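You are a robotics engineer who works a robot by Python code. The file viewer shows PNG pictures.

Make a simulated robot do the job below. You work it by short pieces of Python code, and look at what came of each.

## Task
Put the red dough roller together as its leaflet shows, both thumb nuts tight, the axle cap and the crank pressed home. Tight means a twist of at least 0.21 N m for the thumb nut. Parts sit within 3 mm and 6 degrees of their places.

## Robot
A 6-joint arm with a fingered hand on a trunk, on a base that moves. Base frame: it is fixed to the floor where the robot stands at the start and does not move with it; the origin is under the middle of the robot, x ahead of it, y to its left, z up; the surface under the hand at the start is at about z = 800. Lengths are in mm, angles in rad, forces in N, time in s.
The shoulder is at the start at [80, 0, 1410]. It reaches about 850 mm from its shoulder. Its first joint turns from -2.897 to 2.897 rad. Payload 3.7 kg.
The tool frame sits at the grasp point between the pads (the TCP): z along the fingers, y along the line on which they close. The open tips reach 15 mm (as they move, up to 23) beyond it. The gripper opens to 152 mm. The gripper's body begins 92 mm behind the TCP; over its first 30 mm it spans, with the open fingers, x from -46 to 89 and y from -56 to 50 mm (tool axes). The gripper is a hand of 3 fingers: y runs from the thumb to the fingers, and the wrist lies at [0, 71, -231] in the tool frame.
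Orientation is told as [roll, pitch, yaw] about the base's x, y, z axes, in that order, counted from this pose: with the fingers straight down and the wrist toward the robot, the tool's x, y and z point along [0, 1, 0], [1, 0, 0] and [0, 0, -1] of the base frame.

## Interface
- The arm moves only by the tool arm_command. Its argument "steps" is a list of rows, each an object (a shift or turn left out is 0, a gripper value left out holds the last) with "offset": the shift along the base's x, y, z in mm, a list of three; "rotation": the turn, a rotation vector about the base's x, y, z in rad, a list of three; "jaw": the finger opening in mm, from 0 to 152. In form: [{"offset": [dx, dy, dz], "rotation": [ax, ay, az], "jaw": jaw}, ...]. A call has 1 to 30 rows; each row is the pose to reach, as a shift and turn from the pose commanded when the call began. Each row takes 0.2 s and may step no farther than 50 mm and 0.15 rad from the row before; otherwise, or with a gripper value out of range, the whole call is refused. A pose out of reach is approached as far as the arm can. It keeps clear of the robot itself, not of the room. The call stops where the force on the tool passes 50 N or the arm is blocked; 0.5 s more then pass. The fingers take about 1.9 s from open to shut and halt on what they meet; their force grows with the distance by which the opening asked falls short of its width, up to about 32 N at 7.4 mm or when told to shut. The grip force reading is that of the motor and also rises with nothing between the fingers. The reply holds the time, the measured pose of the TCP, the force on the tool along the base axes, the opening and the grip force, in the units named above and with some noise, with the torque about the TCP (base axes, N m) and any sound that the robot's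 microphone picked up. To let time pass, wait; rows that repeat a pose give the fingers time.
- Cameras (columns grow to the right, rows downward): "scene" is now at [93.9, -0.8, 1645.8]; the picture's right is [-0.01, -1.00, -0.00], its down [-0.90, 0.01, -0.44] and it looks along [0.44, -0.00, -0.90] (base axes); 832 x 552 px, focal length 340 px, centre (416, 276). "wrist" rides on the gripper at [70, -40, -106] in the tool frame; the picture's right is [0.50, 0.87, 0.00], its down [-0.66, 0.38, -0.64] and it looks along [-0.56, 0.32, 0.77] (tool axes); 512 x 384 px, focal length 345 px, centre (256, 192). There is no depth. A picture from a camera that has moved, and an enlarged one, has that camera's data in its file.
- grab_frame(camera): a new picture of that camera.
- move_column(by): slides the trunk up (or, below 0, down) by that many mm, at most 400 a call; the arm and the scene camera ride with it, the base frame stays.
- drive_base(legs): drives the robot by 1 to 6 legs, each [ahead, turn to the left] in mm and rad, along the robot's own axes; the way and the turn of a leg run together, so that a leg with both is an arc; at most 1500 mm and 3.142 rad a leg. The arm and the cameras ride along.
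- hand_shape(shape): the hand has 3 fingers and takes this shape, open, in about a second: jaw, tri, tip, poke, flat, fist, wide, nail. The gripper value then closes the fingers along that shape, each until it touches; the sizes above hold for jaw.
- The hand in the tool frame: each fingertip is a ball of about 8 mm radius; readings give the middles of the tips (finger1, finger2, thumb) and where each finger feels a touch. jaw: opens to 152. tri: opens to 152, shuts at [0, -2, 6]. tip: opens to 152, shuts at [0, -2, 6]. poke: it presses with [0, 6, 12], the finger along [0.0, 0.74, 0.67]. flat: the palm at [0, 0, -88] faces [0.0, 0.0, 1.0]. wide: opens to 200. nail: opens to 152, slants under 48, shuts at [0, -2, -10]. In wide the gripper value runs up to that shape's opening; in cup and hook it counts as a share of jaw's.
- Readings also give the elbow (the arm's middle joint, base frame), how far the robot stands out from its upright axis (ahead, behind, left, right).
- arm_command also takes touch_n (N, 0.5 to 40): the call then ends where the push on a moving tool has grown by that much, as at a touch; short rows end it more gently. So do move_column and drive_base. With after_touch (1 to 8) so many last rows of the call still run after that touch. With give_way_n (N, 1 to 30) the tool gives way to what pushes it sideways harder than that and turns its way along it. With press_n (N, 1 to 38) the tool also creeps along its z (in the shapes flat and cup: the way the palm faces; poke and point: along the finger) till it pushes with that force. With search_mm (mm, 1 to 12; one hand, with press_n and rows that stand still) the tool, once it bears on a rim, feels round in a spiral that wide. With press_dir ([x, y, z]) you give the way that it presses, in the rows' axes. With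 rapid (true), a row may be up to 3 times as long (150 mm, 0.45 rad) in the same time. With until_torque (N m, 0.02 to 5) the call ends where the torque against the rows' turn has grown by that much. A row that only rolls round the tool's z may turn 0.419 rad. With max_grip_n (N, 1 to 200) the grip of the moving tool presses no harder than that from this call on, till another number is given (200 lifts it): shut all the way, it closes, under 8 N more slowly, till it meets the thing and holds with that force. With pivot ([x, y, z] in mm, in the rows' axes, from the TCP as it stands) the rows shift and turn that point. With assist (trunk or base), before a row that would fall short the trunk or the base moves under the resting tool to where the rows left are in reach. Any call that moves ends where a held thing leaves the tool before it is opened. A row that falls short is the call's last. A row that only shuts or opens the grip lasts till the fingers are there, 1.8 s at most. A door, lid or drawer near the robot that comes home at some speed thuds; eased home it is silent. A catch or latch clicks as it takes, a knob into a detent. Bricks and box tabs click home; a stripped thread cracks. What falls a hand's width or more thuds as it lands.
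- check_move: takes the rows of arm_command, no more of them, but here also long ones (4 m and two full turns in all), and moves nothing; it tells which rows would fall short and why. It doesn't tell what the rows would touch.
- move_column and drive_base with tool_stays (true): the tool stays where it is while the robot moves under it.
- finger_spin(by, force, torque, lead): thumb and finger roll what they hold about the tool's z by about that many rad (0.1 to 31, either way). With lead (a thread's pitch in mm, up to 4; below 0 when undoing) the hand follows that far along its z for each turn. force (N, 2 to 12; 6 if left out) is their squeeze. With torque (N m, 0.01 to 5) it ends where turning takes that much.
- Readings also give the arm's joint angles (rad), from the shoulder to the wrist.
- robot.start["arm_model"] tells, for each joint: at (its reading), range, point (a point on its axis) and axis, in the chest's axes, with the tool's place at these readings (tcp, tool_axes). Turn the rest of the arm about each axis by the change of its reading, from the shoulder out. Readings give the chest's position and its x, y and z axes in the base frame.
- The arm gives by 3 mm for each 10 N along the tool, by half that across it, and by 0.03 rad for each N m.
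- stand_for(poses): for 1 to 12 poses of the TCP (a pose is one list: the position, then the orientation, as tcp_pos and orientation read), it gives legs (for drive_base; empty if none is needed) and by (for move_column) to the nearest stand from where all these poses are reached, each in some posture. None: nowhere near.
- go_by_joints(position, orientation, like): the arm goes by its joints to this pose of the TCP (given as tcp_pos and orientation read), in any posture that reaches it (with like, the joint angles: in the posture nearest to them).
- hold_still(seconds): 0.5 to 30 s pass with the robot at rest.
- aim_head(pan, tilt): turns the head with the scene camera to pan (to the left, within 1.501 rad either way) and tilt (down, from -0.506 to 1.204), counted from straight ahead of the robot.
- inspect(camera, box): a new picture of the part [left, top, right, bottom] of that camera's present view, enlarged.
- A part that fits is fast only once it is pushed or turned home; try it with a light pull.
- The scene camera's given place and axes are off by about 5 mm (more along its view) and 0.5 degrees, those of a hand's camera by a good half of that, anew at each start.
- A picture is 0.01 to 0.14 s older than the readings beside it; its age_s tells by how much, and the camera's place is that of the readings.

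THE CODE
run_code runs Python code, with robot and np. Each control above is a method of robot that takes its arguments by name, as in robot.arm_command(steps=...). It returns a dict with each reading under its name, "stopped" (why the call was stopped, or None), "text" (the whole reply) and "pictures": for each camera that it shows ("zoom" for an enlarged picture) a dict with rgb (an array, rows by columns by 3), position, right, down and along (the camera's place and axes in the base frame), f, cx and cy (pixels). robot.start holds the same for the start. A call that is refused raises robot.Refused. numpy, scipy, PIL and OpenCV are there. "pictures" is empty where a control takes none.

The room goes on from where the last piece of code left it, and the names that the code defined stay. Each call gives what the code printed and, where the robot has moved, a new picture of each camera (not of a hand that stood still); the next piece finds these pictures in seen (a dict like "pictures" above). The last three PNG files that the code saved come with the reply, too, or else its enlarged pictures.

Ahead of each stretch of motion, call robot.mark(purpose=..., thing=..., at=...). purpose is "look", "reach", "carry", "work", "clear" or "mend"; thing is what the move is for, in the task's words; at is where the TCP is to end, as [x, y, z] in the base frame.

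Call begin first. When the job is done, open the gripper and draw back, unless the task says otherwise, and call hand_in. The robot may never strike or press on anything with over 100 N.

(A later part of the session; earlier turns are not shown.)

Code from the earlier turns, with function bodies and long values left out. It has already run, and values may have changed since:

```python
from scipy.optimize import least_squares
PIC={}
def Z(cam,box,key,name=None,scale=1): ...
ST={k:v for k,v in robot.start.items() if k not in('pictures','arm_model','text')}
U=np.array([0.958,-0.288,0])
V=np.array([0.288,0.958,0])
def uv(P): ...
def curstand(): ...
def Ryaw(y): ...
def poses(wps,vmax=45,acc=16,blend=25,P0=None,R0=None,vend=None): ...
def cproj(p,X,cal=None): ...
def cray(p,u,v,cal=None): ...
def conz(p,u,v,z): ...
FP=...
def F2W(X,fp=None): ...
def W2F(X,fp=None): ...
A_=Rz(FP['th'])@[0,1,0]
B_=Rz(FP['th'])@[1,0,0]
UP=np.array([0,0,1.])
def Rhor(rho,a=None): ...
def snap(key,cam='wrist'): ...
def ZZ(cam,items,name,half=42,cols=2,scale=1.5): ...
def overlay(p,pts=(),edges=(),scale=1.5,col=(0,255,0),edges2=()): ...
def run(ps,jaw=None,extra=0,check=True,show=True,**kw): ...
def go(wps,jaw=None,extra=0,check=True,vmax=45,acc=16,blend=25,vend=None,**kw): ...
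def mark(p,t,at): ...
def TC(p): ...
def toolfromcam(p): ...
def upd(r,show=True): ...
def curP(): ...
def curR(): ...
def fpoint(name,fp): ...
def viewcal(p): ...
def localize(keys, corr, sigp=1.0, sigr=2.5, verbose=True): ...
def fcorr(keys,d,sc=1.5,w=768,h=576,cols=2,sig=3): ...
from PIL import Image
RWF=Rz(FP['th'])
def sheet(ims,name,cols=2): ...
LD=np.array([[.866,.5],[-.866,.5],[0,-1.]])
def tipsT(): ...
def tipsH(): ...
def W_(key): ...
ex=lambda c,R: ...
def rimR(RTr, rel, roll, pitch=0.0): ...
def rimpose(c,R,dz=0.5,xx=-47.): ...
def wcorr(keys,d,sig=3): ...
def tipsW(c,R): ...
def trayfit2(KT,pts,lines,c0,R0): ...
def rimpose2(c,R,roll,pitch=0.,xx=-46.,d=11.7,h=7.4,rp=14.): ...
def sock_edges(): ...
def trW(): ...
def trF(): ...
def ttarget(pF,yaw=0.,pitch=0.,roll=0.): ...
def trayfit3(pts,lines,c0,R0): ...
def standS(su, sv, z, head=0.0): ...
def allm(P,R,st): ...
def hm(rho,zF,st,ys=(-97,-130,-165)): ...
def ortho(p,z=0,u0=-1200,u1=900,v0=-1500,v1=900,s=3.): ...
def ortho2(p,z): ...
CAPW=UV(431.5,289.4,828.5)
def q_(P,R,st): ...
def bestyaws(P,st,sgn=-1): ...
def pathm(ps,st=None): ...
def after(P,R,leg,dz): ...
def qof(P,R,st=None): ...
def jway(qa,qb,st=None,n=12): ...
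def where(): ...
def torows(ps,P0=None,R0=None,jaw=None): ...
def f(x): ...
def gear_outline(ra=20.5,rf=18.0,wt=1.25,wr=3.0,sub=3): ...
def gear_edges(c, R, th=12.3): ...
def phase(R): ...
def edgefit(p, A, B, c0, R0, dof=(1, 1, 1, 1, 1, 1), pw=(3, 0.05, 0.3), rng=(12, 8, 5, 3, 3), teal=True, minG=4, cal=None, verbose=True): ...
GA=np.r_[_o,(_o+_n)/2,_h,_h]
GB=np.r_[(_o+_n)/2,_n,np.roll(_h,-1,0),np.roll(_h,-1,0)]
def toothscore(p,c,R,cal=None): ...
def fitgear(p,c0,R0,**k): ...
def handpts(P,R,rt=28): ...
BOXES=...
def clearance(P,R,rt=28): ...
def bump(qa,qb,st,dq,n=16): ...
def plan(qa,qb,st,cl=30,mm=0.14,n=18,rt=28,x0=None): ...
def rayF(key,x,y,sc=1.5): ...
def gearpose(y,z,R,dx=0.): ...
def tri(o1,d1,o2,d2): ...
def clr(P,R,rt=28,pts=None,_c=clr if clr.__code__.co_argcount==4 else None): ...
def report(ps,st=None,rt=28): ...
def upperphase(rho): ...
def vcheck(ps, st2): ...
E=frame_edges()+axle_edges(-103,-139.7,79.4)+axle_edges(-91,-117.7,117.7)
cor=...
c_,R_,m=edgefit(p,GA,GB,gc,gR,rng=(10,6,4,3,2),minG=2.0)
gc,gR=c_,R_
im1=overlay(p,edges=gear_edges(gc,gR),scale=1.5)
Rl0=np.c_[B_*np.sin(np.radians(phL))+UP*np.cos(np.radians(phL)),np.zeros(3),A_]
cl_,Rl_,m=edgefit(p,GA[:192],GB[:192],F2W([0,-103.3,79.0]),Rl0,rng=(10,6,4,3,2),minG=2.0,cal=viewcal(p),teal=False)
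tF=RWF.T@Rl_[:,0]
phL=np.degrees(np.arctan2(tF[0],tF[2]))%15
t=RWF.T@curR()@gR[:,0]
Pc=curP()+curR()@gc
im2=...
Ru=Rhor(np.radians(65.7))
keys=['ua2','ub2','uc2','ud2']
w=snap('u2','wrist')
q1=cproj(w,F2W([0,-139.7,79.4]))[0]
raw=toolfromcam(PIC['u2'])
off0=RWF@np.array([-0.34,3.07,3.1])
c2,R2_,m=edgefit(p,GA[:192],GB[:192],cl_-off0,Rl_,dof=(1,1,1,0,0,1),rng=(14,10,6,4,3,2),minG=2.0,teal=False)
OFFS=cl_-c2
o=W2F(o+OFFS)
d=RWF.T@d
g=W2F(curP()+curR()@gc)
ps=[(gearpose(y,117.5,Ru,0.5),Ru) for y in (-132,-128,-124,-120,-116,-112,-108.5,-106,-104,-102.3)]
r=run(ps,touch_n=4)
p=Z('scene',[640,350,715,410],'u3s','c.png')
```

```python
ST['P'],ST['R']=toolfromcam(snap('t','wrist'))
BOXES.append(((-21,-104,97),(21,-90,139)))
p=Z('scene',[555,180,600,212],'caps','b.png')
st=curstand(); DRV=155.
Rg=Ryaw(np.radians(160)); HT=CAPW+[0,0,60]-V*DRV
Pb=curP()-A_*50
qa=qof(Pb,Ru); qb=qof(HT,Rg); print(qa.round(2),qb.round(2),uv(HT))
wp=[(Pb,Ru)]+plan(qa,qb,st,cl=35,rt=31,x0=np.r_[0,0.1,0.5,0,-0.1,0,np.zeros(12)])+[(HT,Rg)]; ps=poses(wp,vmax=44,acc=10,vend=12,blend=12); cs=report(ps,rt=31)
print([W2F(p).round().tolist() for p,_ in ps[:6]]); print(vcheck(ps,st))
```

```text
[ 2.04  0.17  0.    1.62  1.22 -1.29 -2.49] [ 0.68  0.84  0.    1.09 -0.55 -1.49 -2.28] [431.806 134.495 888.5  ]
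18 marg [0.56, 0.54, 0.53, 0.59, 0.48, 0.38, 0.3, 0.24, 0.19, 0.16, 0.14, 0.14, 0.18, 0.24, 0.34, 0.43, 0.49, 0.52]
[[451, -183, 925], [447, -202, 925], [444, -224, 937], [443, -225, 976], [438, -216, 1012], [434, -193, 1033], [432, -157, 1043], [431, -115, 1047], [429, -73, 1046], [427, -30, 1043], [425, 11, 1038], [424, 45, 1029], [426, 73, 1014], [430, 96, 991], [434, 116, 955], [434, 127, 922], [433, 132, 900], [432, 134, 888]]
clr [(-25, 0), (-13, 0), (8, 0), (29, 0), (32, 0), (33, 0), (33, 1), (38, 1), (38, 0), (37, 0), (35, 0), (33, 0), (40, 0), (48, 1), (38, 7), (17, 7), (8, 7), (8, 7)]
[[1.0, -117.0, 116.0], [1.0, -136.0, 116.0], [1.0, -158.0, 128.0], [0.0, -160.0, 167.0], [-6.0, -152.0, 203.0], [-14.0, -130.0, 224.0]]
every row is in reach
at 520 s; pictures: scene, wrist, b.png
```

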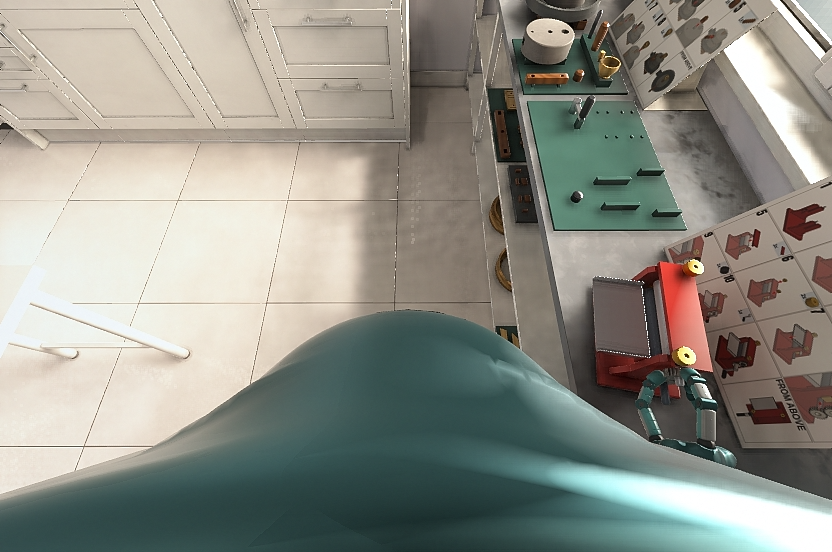

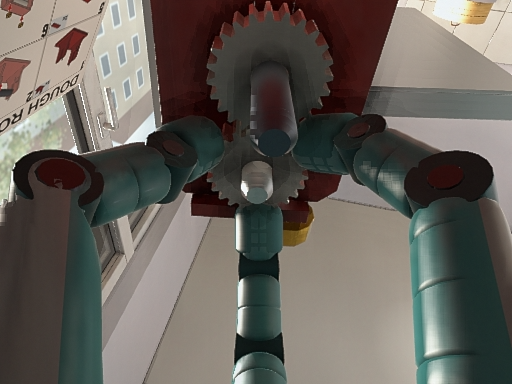

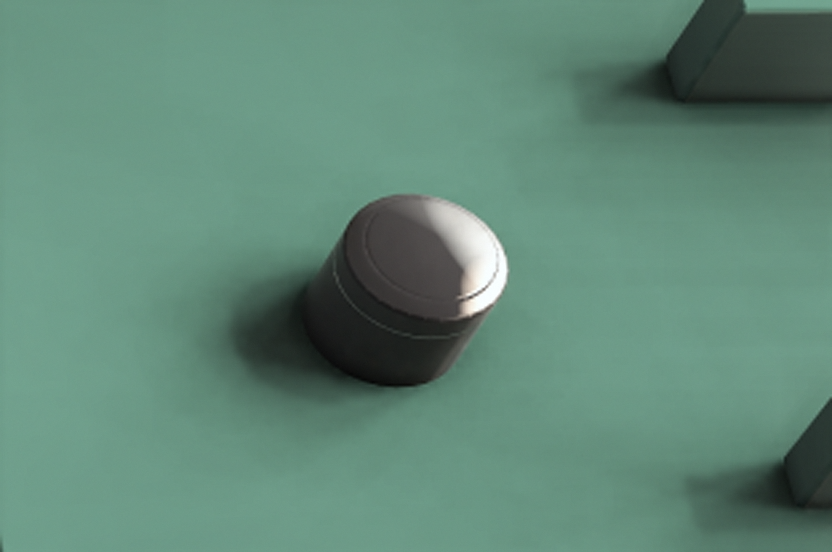

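```python
print(uv(conz(PIC['caps'],430,250,828.5)))
HT=CAPW+[0,0,100]-V*DRV; qb=qof(HT,Rg)
wp=plan(qa,qb,st,cl=35,rt=31,x0=np.r_[0,0.1,0.5,0,-0.1,0,np.zeros(12)])+[(HT,Rg)]
ps=poses([(Pb,Ru)]+wp,vmax=44,acc=10,vend=12,blend=12); cs=report(ps,rt=31); assert min(cs[3:])>24
mark('clear','gear',Pb)
r=upd(robot.arm_command(steps=[{'jaw':41}])); print(ST['fingertips'],r.get('touch'))
Z('wrist',[180,80,340,220],'urel','b.png')
```

```text
[430.168 286.391 828.5  ]
18 marg [0.56, 0.54, 0.53, 0.6, 0.49, 0.39, 0.32, 0.25, 0.2, 0.16, 0.14, 0.14, 0.17, 0.23, 0.3, 0.36, 0.4, 0.42]
[[451, -183, 925], [447, -202, 925], [443, -224, 936], [442, -225, 974], [437, -217, 1011], [433, -195, 1032], [432, -161, 1043], [431, -121, 1047], [429, -79, 1048], [426, -37, 1046], [424, 4, 1040], [424, 40, 1030], [427, 69, 1015], [431, 93, 994], [434, 112, 969], [434, 125, 949], [432, 131, 935], [432, 134, 928]]
clr [(-25, 0), (-14, 0), (8, 0), (28, 0), (32, 0), (33, 0), (34, 1), (38, 1), (39, 0), (39, 0), (37, 0), (33, 3), (38, 0), (47, 1), (48, 7), (39, 7), (36, 7), (35, 7)]
t 521.1 stop: None | P [ 381.7 -297.1  922.4] ori [-1.571 -0.427  2.662] F [-0.9, -1.5, -0.6] T [0.03, 0.01, -0.01] w 38.7 gf 0.0
    {'mean force': [-0.49, -1.76, 1.37], 'touch': [None, [-22.0, 9.2, 10.2], None], "joints allow a turn about the tool's z of": [1.396, -0.349]}
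[[22.7, 12.8, 6.0], [-23.0, 13.5, 5.7], [0.6, -26.6, 6.1]] [None, [-22.0, 9.2, 10.2], None]
at 521 s; pictures: scene, wrist, b.png
```

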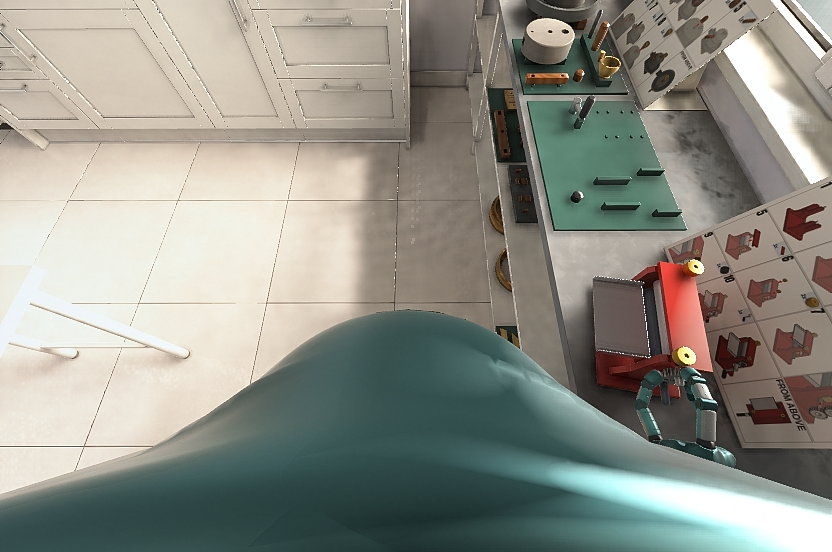

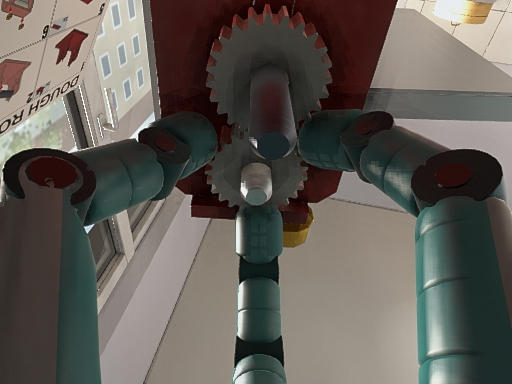

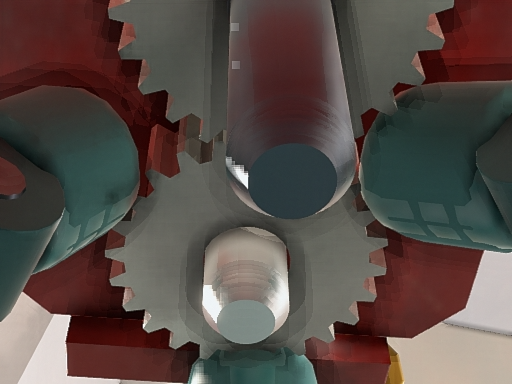

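```python
Pb=curP()-A_*50+[0,0,2]
ps=poses([(Pb,Ru)]+wp,vmax=44,acc=8,vend=12,blend=12)
ps=[(curP()-A_*2.5+[0,0,0.5],Ru)]+ps
mark('reach','axle cap',CAPW)
r=run(ps,jaw=(0,47)); where()
Z('scene',[640,350,715,410],'u4s','c.png')
```

```text
t 525.4 stop: None | P [452.2   6.9 931.1] ori [ 0.    -0.001  2.8  ] F [0.1, -0.3, -0.1] T [0.02, 0.01, 0.03] w 48.4 gf 0.0
    {"joints allow a turn about the tool's z of": [0.873, -0.698]}
base uv [  22.8 -354.7] head 1.566 chest head 1.568 shoulder [  23.7 -274.5 1261.8] TCP [431.2 136.8 931.1] out [560.0, 268.0, 304.0, 481.0]
at 525 s; pictures: scene, wrist, c.png
```

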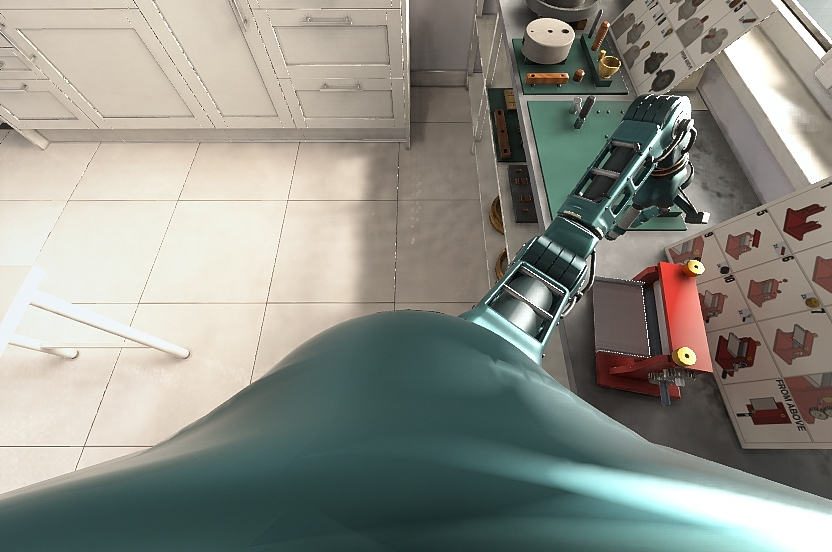

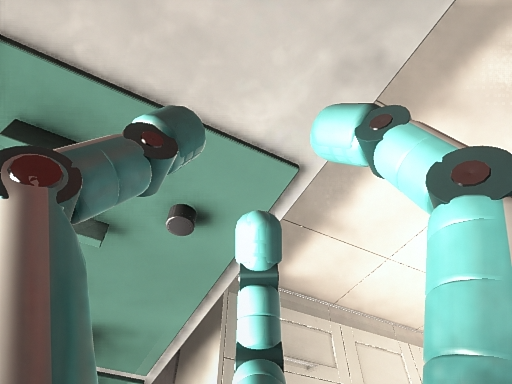

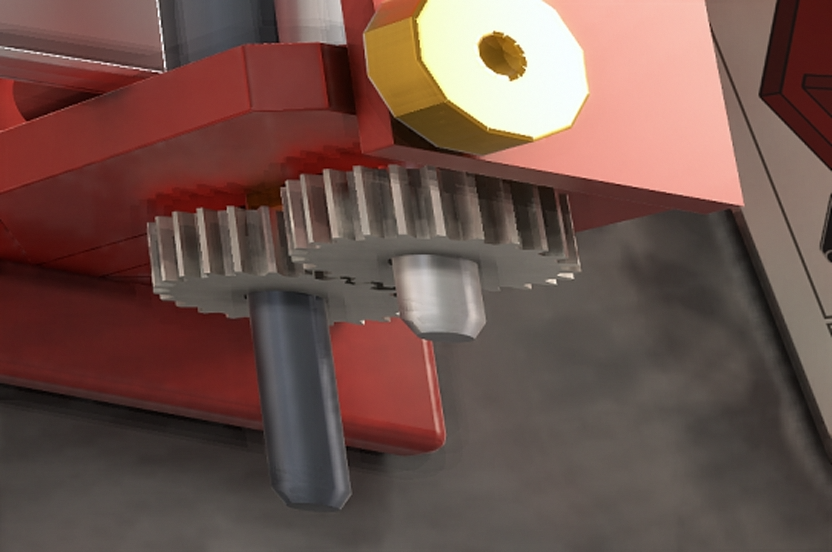

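```python
ZZ('wrist',{'cap1':(181,220)},'t.png',half=42,cols=1)
r=upd(robot.drive_base(legs=[[151.,0]])); where()
w=snap('caph','wrist'); q=cproj(w,CAPW-[0,0,8])[0]; print(q)
ZZ('wrist',{'cap2':tuple(q)},'t2.png',half=42,cols=1)
sheet([Image.open('t.png'),Image.open('t2.png')],'a.png')
```

```text
t 527.2 stop: None | P [497.3 152.8 928.6] ori [ 0.001 -0.002  2.798] F [0.2, -0.7, -0.1] T [-0.03, 0.0, 0.02] w 48.4 gf 0.1
base uv [  18.3 -204.1] head 1.566 chest head 1.567 shoulder [  24.3 -120.3 1260.6] TCP [432.4 289.6 928.6] out [561.0, 268.0, 304.0, 481.0]
[258.334  72.494]
at 527 s; pictures: scene, wrist, t.png, t2.png, a.png
```

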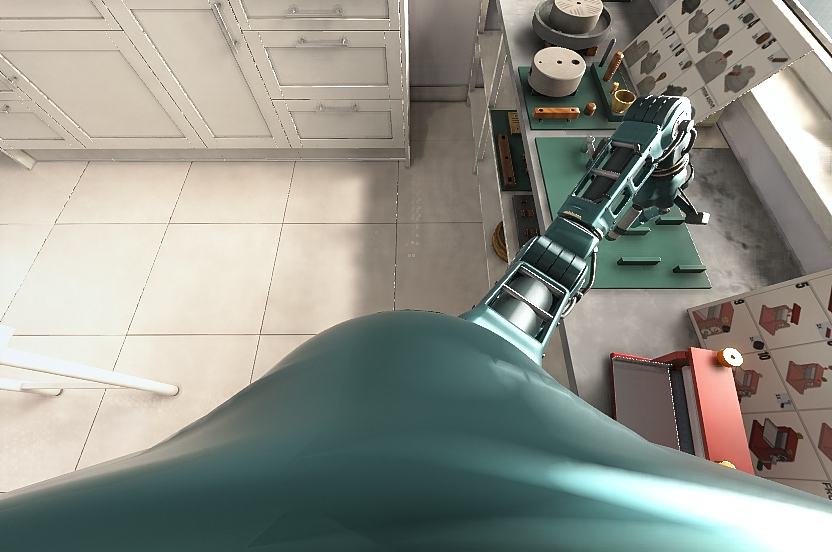

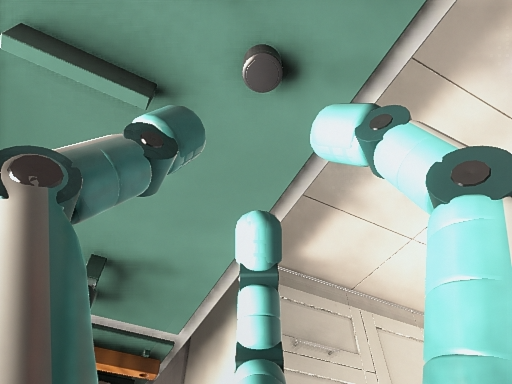

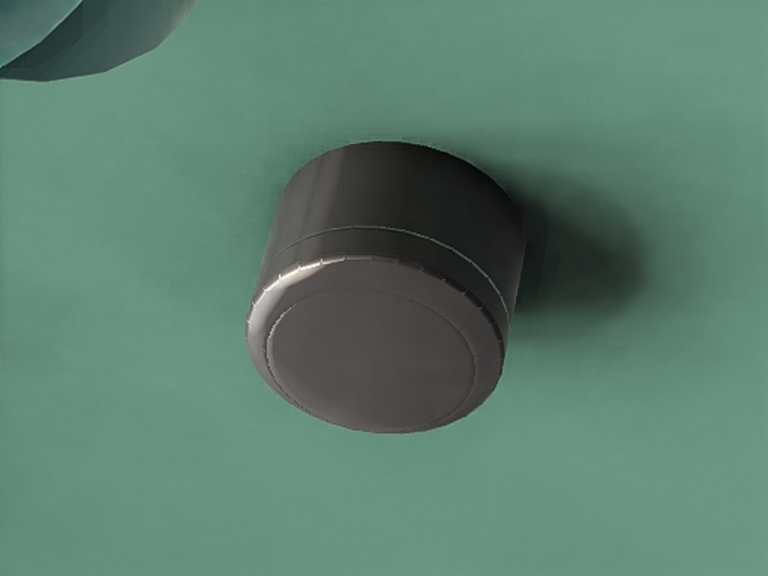

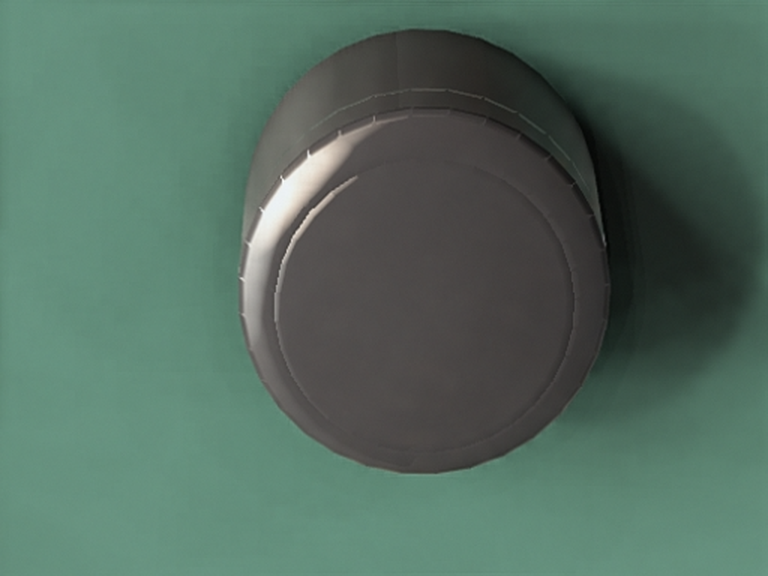

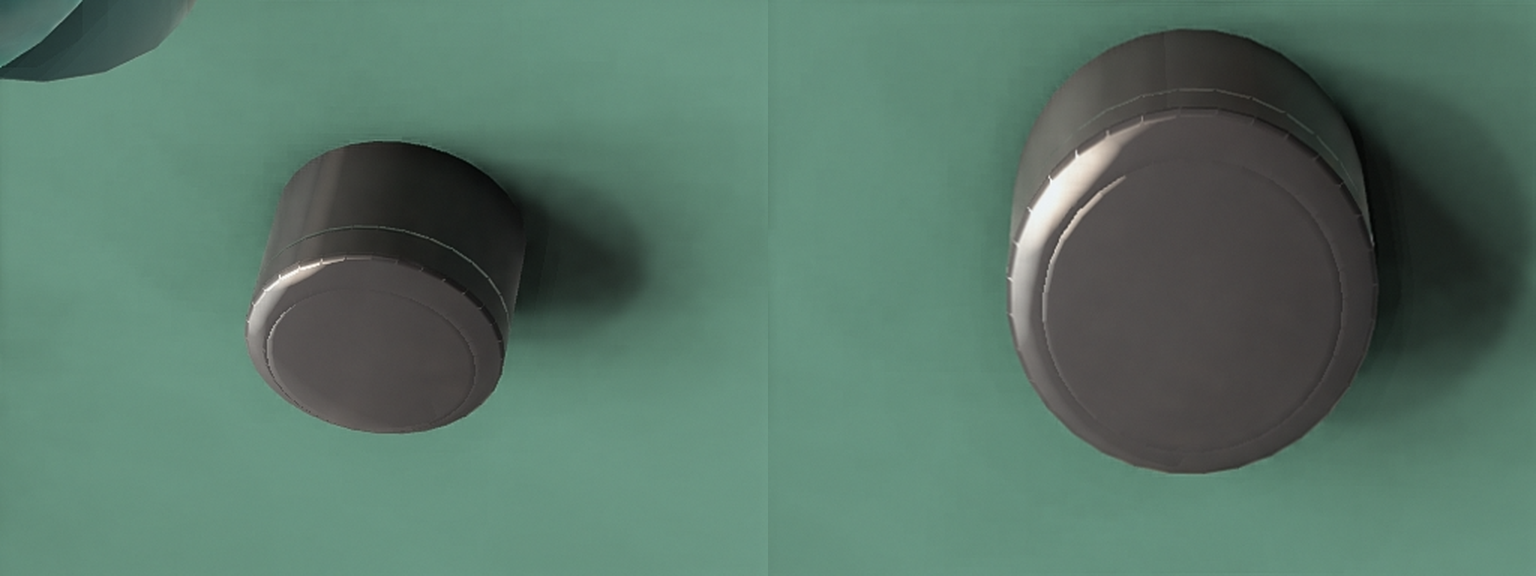

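```python
D={'cap1':{'t':[(267,350),(476,378),(360,291),(385,431)],'s':[(246,330),(504,365),(362,257),(280,276),(465,292)],'m':[(362,226),(508,318),(290,247)],'b':[(385,141),(303,166),(505,190)]},
   'cap2':{'t':[(275,305),(574,295),(425,159),(425,452)],'s':[(239,295),(610,290),(425,108),(422,473)],'m':[(425,89),(545,133)],'b':[(420,29),(300,82),(540,80)]}}
def f(x):
    r_,rt_,h,h1,h2=x[4:]; res=[]
    for i,k in enumerate(D):
        for nm,pts in D[k].items():
            z,rr={'t':(h,rt_),'s':(h1,r_),'m':(h2,r_),'b':(0,r_)}[nm]
            for u,v in pts: res.append(np.linalg.norm(conz(PIC[k],u/1.5,v/1.5,811+z)[:2]-x[2*i:2*i+2])-rr)
    return res
s=least_squares(f,[*CAPW[:2],*CAPW[:2],12,10,17.5,15.5,12]); print(s.x.round(2),np.std(s.fun))
CAPD=s.x[4:]; CAPW=np.r_[s.x[2:4],811+CAPD[2]]; print(uv(CAPW),curR().T@(CAPW-curP()))
for i in range(3): print(i,(np.array([U,V])@curR()@np.r_[LD[i],0]).round(2))
print([uv(conz(PIC['caph'],u,v,834)).round() for u,v in ((146,108),(157,86))])
```

```text
[494.54 152.24 494.65 150.68  12.37   9.92  18.26  16.27  12.19] 0.09622791430211666
[430.48  286.816 829.263] [ 2.81   1.582 99.369]
0 [-0.54 -0.84]
1 [-0.45  0.89]
2 [ 1.   -0.05]
[array([487., 338., 834.]), array([485., 320., 834.])]
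at 527 s; pictures: none, as the robot has not moved
```

```python
Pg=CAPW+[0,0,-1.0]
mark('reach','axle cap',Pg)
ps=poses([(Pg+[0,0,28],Rg),(Pg,Rg)],vmax=35,acc=14,vend=4,blend=10)
r=run(ps,jaw=(0,36)); print(ST['fingertips'],r.get('touch'))
def ring(r_,z,n=48,a0=0,a1=2*np.pi):
    a=np.linspace(a0,a1,n+1); X=np.c_[r_*np.cos(a),r_*np.sin(a),z+0*a]; return X[:-1],X[1:]
ac=np.arctan2(-40,70)
_parts=[ring(9.92,0),ring(12.37,2.0,24,ac-1.3,ac+1.3),ring(12.37,6.07,24,ac-1.2,ac+1.2),ring(12.37,18.26,24,ac-1.3,ac+1.3)]
CA_=np.concatenate([a for a,b in _parts]); CB_=np.concatenate([b for a,b in _parts])
def seg(c,R,A,B): return list(zip(c+A@R.T,c+B@R.T))
p=TC(Z('wrist',[212,130,304,199],'capd')); c,Rq,m=edgefit(p,CA_,CB_,curR().T@(CAPW-curP()),np.eye(3),dof=(1,1,1,0,0,0),rng=(14,10,6,4,3),minG=1.5); print(c.round(2))
overlay(p,edges=seg(c,Rq,CA_,CB_),scale=1.5).save('b.png')
```

```text
t 529.1 stop: None | P [494.1 150.5 829.9] ori [-0.002 -0.001  2.799] F [-0.4, 0.3, 0.1] T [0.0, -0.01, 0.04] w 34.5 gf 0.0
    {"joints allow a turn about the tool's z of": [0.524, -0.698]}
[[21.9, 13.1, 6.1], [-22.2, 13.4, 6.0], [-0.4, -25.7, 5.5]] None
edgefit n 105 med 0.48
[-0.07 -0.05 -1.1 ]
at 529 s; pictures: scene, wrist, b.png
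```

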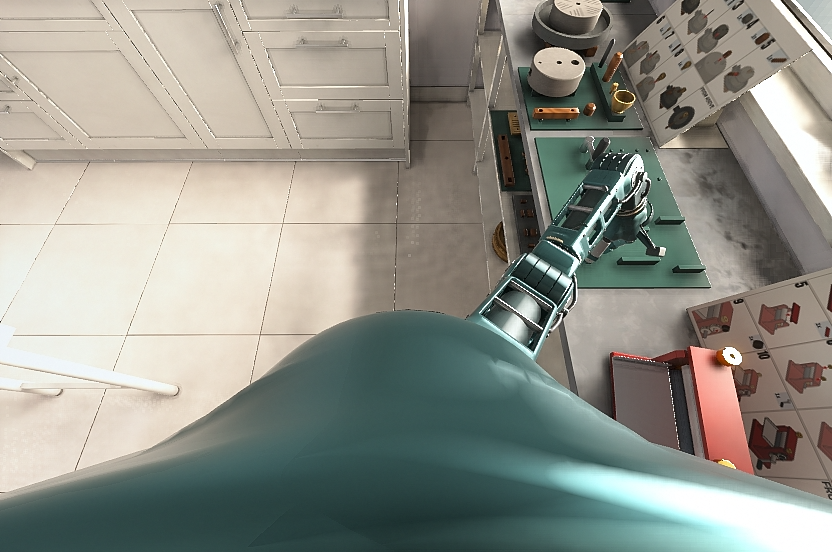

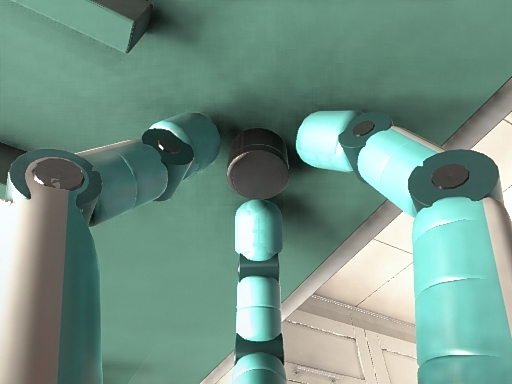

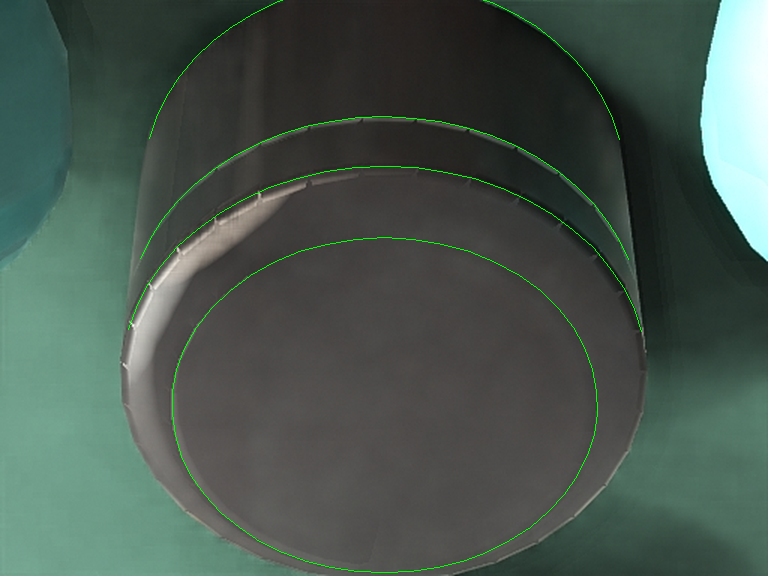

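```python
r=upd(robot.arm_command(steps=[{'jaw':0}]*3,max_grip_n=22)); print(ST['fingertips'],r.get('touch'))
p=TC(Z('wrist',[206,124,310,202],'capg')); cc,cR,m=edgefit(p,CA_,CB_,c,np.eye(3),dof=(1,1,1,1,1,0),rng=(10,6,4,3),minG=1.5); print(cc.round(2),cR[:,2].round(3))
overlay(p,edges=seg(cc,cR,CA_,CB_),scale=1.5).save('b.png')
Rc=Rhor(np.radians(45))
def cappose(y,z,R,dx=0.): return F2W([dx,y,z])-R@cc
PREC=cappose(-178,115.5,Rc,0.0)
P1=curP()+[0,0,100]; R1=curR()
P2,R2,st2=after(P1,R1,(-155,0),0); print(clr(P2,R2,20).round())
wp=plan(qof(P2,R2,st2),qof(PREC,Rc,st2),st2,cl=35,rt=20,x0=np.r_[0,0.1,0.5,0,-0.1,0,np.zeros(12)])+[(PREC,Rc)]; ps=poses(wp,P0=P2,R0=R2,vmax=42,acc=15,vend=7); cs=report(ps,st2,rt=20)
print(vcheck(ps+[(cappose(-118,115,Rc),Rc)],st2))
```

```text
t 530.7 stop: None | P [494.  150.6 830.1] ori [-0.002 -0.001  2.8  ] F [0.1, -0.4, 0.3] T [0.02, 0.02, 0.01] w 21.7 gf 21.7
    {'mean force': [0.17, 0.03, -0.04], 'touch': [[9.9, 6.7, 6.3], [-10.5, 5.9, 5.9], [-0.4, -12.7, 5.5]], "joints allow a turn about the tool's z of": [0.524, -0.698]}
[[15.3, 8.7, 5.9], [-14.8, 8.3, 6.1], [-0.3, -18.0, 5.7]] [[9.9, 6.7, 6.3], [-10.5, 5.9, 5.9], [-0.4, -12.7, 5.5]]
edgefit n 61 med 0.52
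[ 0.52 -0.25 -2.71] [0.002 0.003 1.   ]
[ 81.  79. 103.  89.  69. 122.  85.  35.  63. 102. 181.]
18 marg [0.38, 0.33, 0.27, 0.21, 0.16, 0.14, 0.14, 0.15, 0.16, 0.18, 0.21, 0.24, 0.3, 0.35, 0.41, 0.45, 0.48, 0.49]
[[428, 128, 936], [426, 121, 949], [420, 107, 967], [414, 88, 986], [408, 64, 1002], [406, 36, 1016], [408, 4, 1027], [413, -32, 1035], [418, -70, 1041], [422, -110, 1044], [425, -150, 1043], [427, -185, 1035], [431, -212, 1016], [435, -227, 992], [438, -234, 966], [439, -238, 946], [440, -240, 932], [440, -241, 925]]
clr [(34, 7), (35, 7), (41, 7), (45, 6), (38, 3), (32, 3), (35, 3), (34, 7), (37, 0), (38, 0), (37, 0), (32, 0), (32, 0), (35, 0), (31, 0), (24, 0), (15, 7), (8, 7)]
every row is in reach
at 531 s; pictures: scene, wrist, b.png
```

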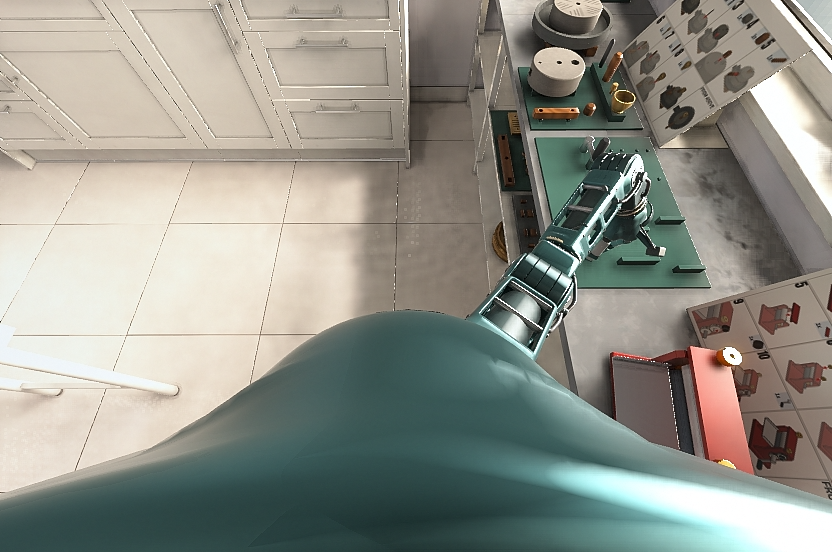

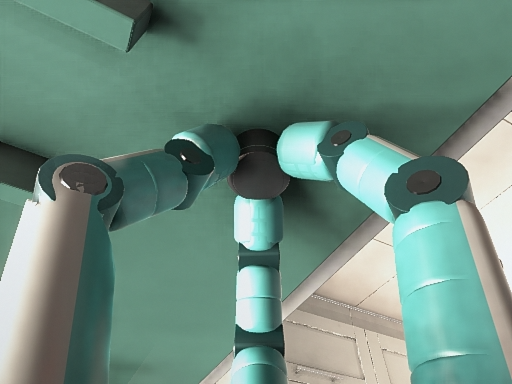

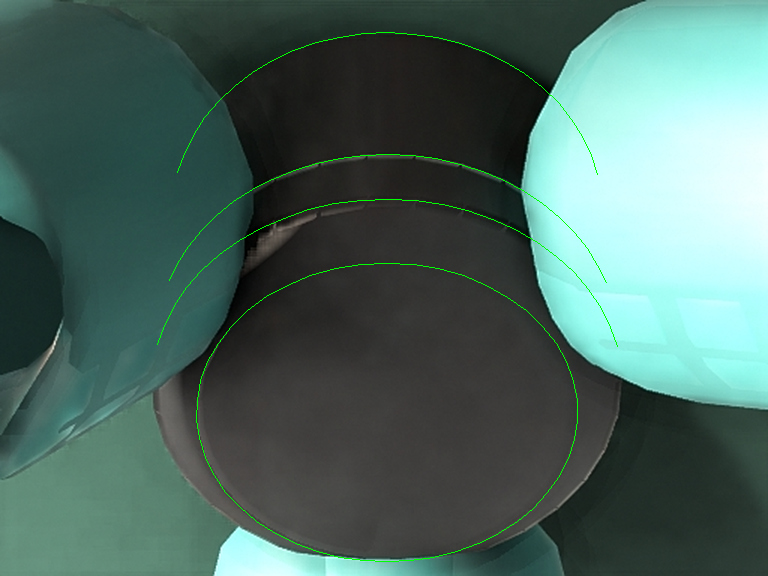

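```python
cc=np.array([0,0.05,-1.9])
mark('carry','axle cap',cappose(-122,117.5,Rc))
r=go([(P1,R1)],vmax=40,acc=8,vend=14)
assert r['stopped'] is None and ST['gripper_width']>18
r=upd(robot.drive_base(legs=[[-155,0]])); where()
assert r['stopped'] is None
ps=poses(wp,vmax=42,acc=15,vend=7); r=run(ps); where()
keys=['ca','cb','cc','cd']
w=snap('c1','wrist'); overlay(w,edges=E,scale=2).save('b.png')
q=[cproj(w,X)[0] for X in (F2W([0,-122,76]),F2W([0,-110,114]),F2W(fpoint('F.R.ch.o.n',FP)))]
ZZ('wrist',{'ca':tuple(q[0]),'cb':tuple(q[1]),'cc':tuple(q[2]),'cd':(258,162)},'a.png',half=56)
```

```text
t 532.3 stop: None | P [493.1 147.9 930.7] ori [-0.003 -0.     2.799] F [0.1, -0.4, 0.9] T [0.0, -0.01, 0.01] w 21.7 gf 21.7
    {'touch': [[10.6, 6.7, 6.0], [-11.1, 5.7, 5.7], [-1.0, -11.8, 5.9]], "joints allow a turn about the tool's z of": [1.047, -0.698]}
t 534.3 stop: None | P [449.3   0.7 931. ] ori [-0.002 -0.001  2.798] F [0.2, 0.2, -1.4] T [-0.01, -0.02, -0.01] w 21.7 gf 22.4
    {'touch': [[10.3, 7.0, 6.3], [-11.3, 6.0, 5.7], [-0.5, -11.4, 5.5]]}
base uv [  20.8 -356.6] head 1.564 chest head 1.567 shoulder [  24.9 -275.9 1259.7] TCP [430.2 130.1 931. ] out [547.0, 268.0, 304.0, 470.0]
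t 538.4 stop: None | P [ 351.5 -357.4  924.1] ori [-1.57  -0.787  2.665] F [0.2, 0.3, -0.1] T [0.04, 0.03, 0.05] w 21.2 gf 21.9
    {'touch': [[9.4, 6.4, 6.2], [-10.4, 6.4, 6.4], [0.1, -13.2, 4.9]], "joints allow a turn about the tool's z of": [0.873, -0.698]}
base uv [  20.8 -356.6] head 1.564 chest head 1.567 shoulder [  24.3 -275.9 1260.2] TCP [ 439.7 -241.2  924.1] out [268.0, 268.0, 304.0, 461.0]
at 538 s; pictures: scene, wrist, b.png, a.png
```

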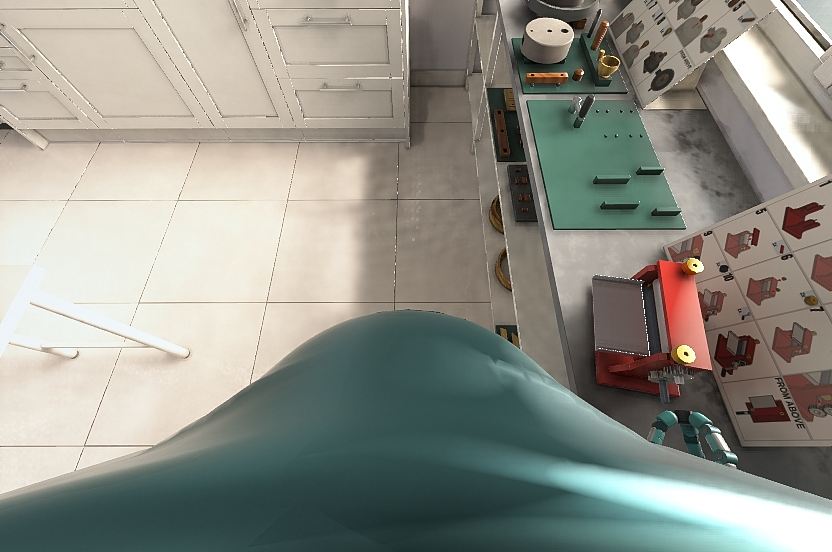

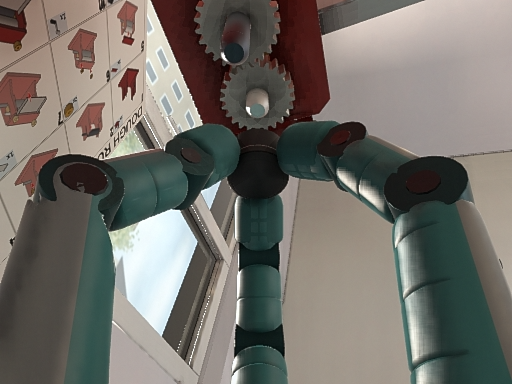

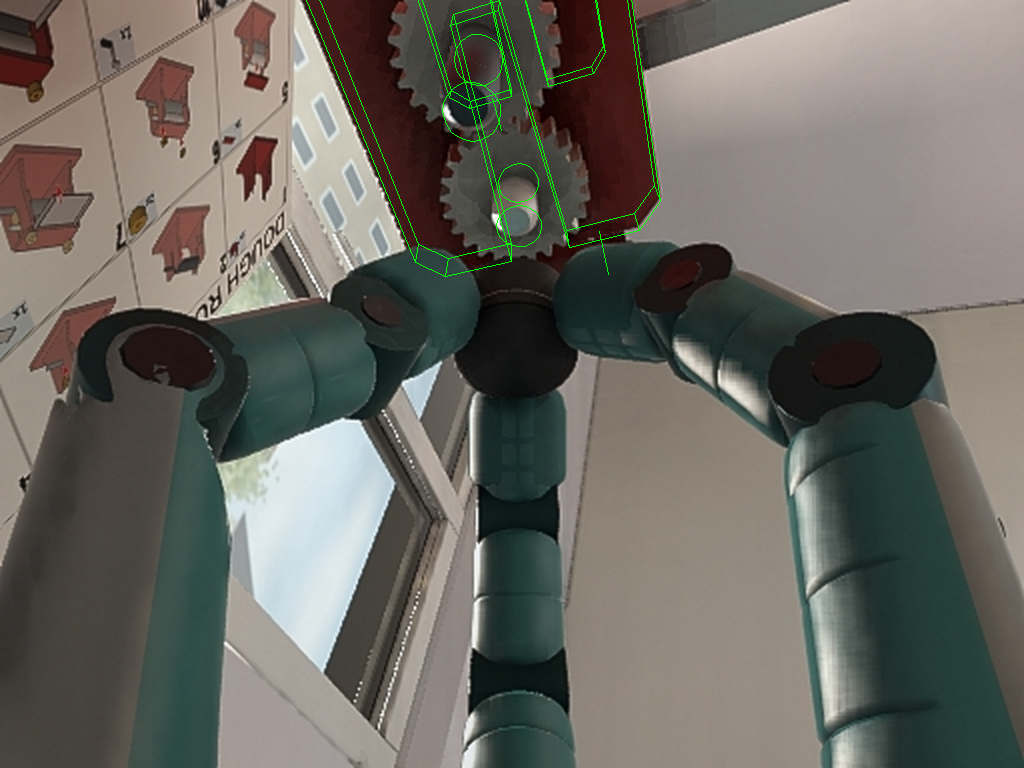

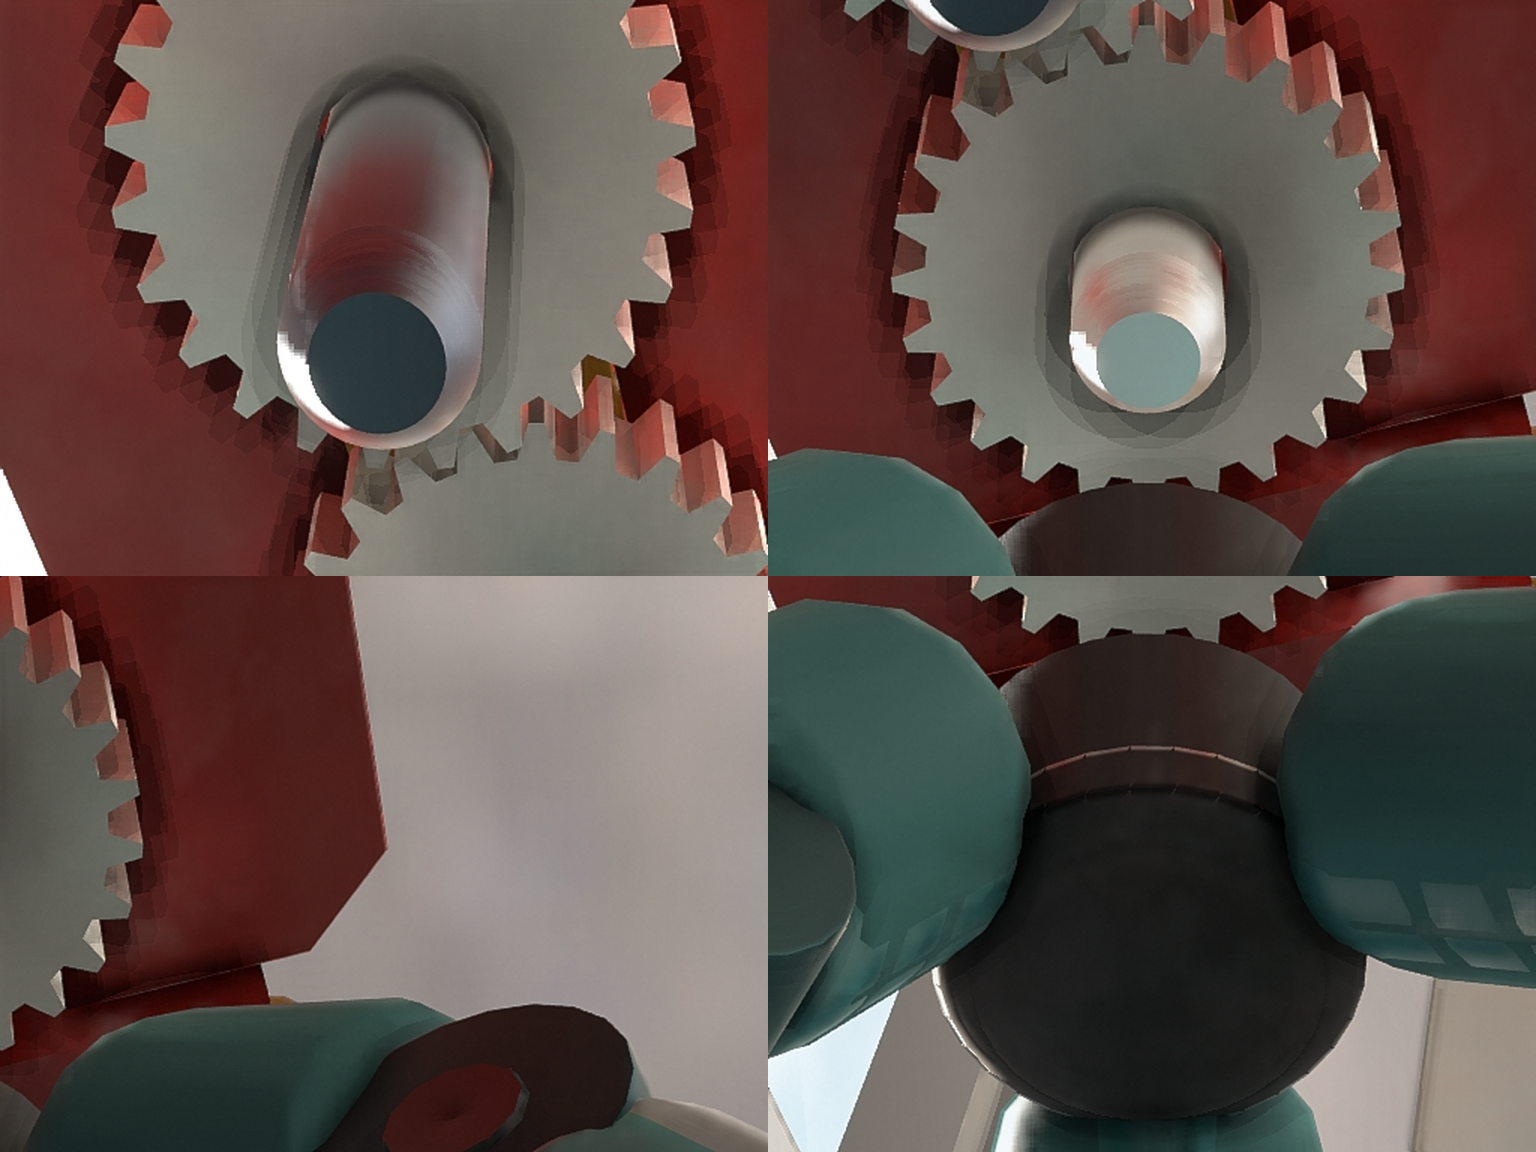

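```python
cor=fcorr(keys,[(F2W([0,-139.7,79.4]),(377,363)),(F2W([0.5,-117.5,117.5]),(1148,359)),('F.R.ch.o.n',(385,848)),('F.R.top.o.n',(310,950))])
localize(keys,cor,sigp=3,sigr=4)
def gearR(ph,up=1):
    x=B_*np.sin(np.radians(ph))+up*UP*np.cos(np.radians(ph)); return np.c_[x,np.cross(A_,x),A_]
p=PIC['ca']; cl_,Rl_,m=edgefit(p,GA[:192],GB[:192],F2W([0,-103,79.1]),gearR(7.8),rng=(10,6,4,3,2),minG=2.0,cal=viewcal(p),teal=False); print('lower',W2F(cl_).round(2),(RWF.T@Rl_[:,2]).round(3))
p=PIC['cb']; cu_,Ru_,m=edgefit(p,GA[:192],GB[:192],F2W([0.5,-103,117.2]),gearR(0.3,-1),rng=(10,6,4,3,2),minG=2.0,cal=viewcal(p),teal=True); print('upper',W2F(cu_).round(2),(RWF.T@Ru_[:,2]).round(3))
im=overlay(p,edges=gear_edges(cu_-(curP()-toolfromcam(PIC['c1'])[0]),Ru_),scale=1.5)
_parts=[ring(12.37,2.0,48),ring(12.37,6.07,24,ac-1.2,ac+1.2),ring(12.37,18.26,24,ac-1.3,ac+1.3)]
CA2=np.concatenate([a for a,b in _parts]); CB2=np.concatenate([b for a,b in _parts])
p=TC(PIC['cd']); c_,R_,m=edgefit(p,CA2,CB2,cc,np.eye(3),dof=(1,1,1,1,1,0),rng=(10,6,4,3),minG=1.5,teal=True); print(c_.round(2),R_[:,2].round(3))
sheet([im,overlay(p,edges=seg(c_,R_,CA2,CB2),scale=1.5)],'b.png')
print('cap mouth F',W2F(curP()+curR()@(c_+R_[:,2]*18.26)).round(2),'with cc',W2F(curP()+curR()@(cc+[0,0,18.26])).round(2),(RWF.T@curR()[:,2]).round(3))
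```

```text
view res [ 0.2 -0.4  0.2  0.8 -0.3  0.1 -0.3 -0.5] err [ 1.   0.7  1.4 -1.  -1.8 -0.4] shift [-0.29  0.51  1.67]
edgefit n 132 med 0.57
lower [  -0.16 -104.55   78.53] [ 0.009  1.    -0.001]
edgefit n 182 med 0.41
upper [   0.51 -104.31  117.37] [-0.     1.    -0.007]
edgefit n 54 med 0.55
[-0.03 -0.17 -1.6 ] [-0.008 -0.004  1.   ]
cap mouth F [   0.34 -158.74  116.64] with cc [   0.   -159.04  116.72] [-0.  1. -0.]
at 538 s; pictures: b.png
```

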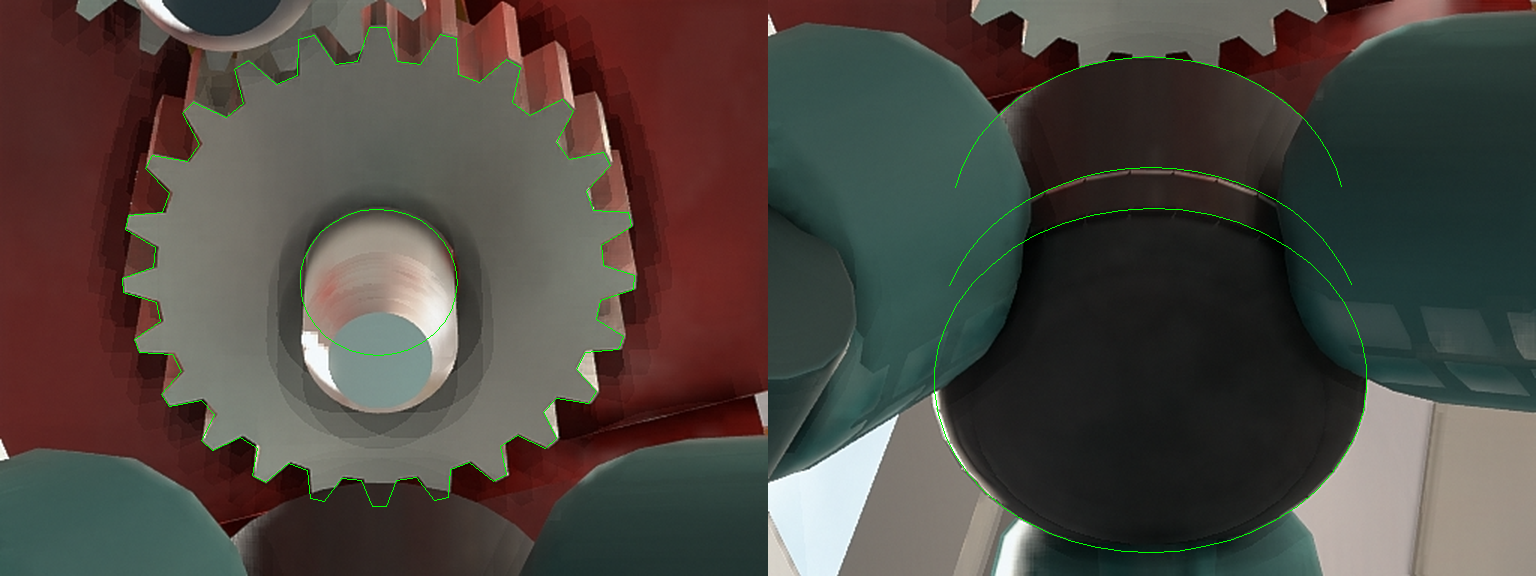

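```python
cc=np.array([0,-0.05,-1.7]); OFFS=curP()-toolfromcam(PIC['c1'])[0]
mouth=lambda y: cappose(y-18.26,117.3,Rc,0.4)
r=go([(mouth(-140),Rc),(mouth(-123),Rc)],vmax=16,acc=8,vend=5,blend=8)
ST['P']=curP()+OFFS; print('mouth',W2F(curP()+curR()@(cc+[0,0,18.26])).round(2))
ZZ('wrist',{'ca2':(235,62),'cb2':(258,135)},'a.png',half=60)
p=Z('scene',[640,350,715,410],'c2s','c.png')
p=PIC['ca2']; c2,R2_,m=edgefit(p,GA[:192],GB[:192],cl_-OFFS,Rl_,dof=(1,1,1,0,0,1),rng=(14,10,6,4,3,2),minG=2.0,teal=False)
print('offset now',(RWF.T@(cl_-c2)).round(2),'before',(RWF.T@OFFS).round(2))
```

```text
t 539.7 stop: None | P [ 368.  -325.7  924.5] ori [-1.57  -0.786  2.664] F [0.1, -0.8, -0.5] T [0.0, -0.02, 0.02] w 21.2 gf 21.9
    {'touch': [[10.3, 6.0, 4.8], [-11.4, 5.9, 5.8], [1.2, -12.7, 4.9]], "joints allow a turn about the tool's z of": [0.873, -0.698]}
mouth [   0.09 -123.09  117.02]
edgefit n 117 med 0.58
offset now [0.63 0.64 2.71] before [-0.29  0.51  1.67]
at 540 s; pictures: scene, wrist, a.png, c.png
```

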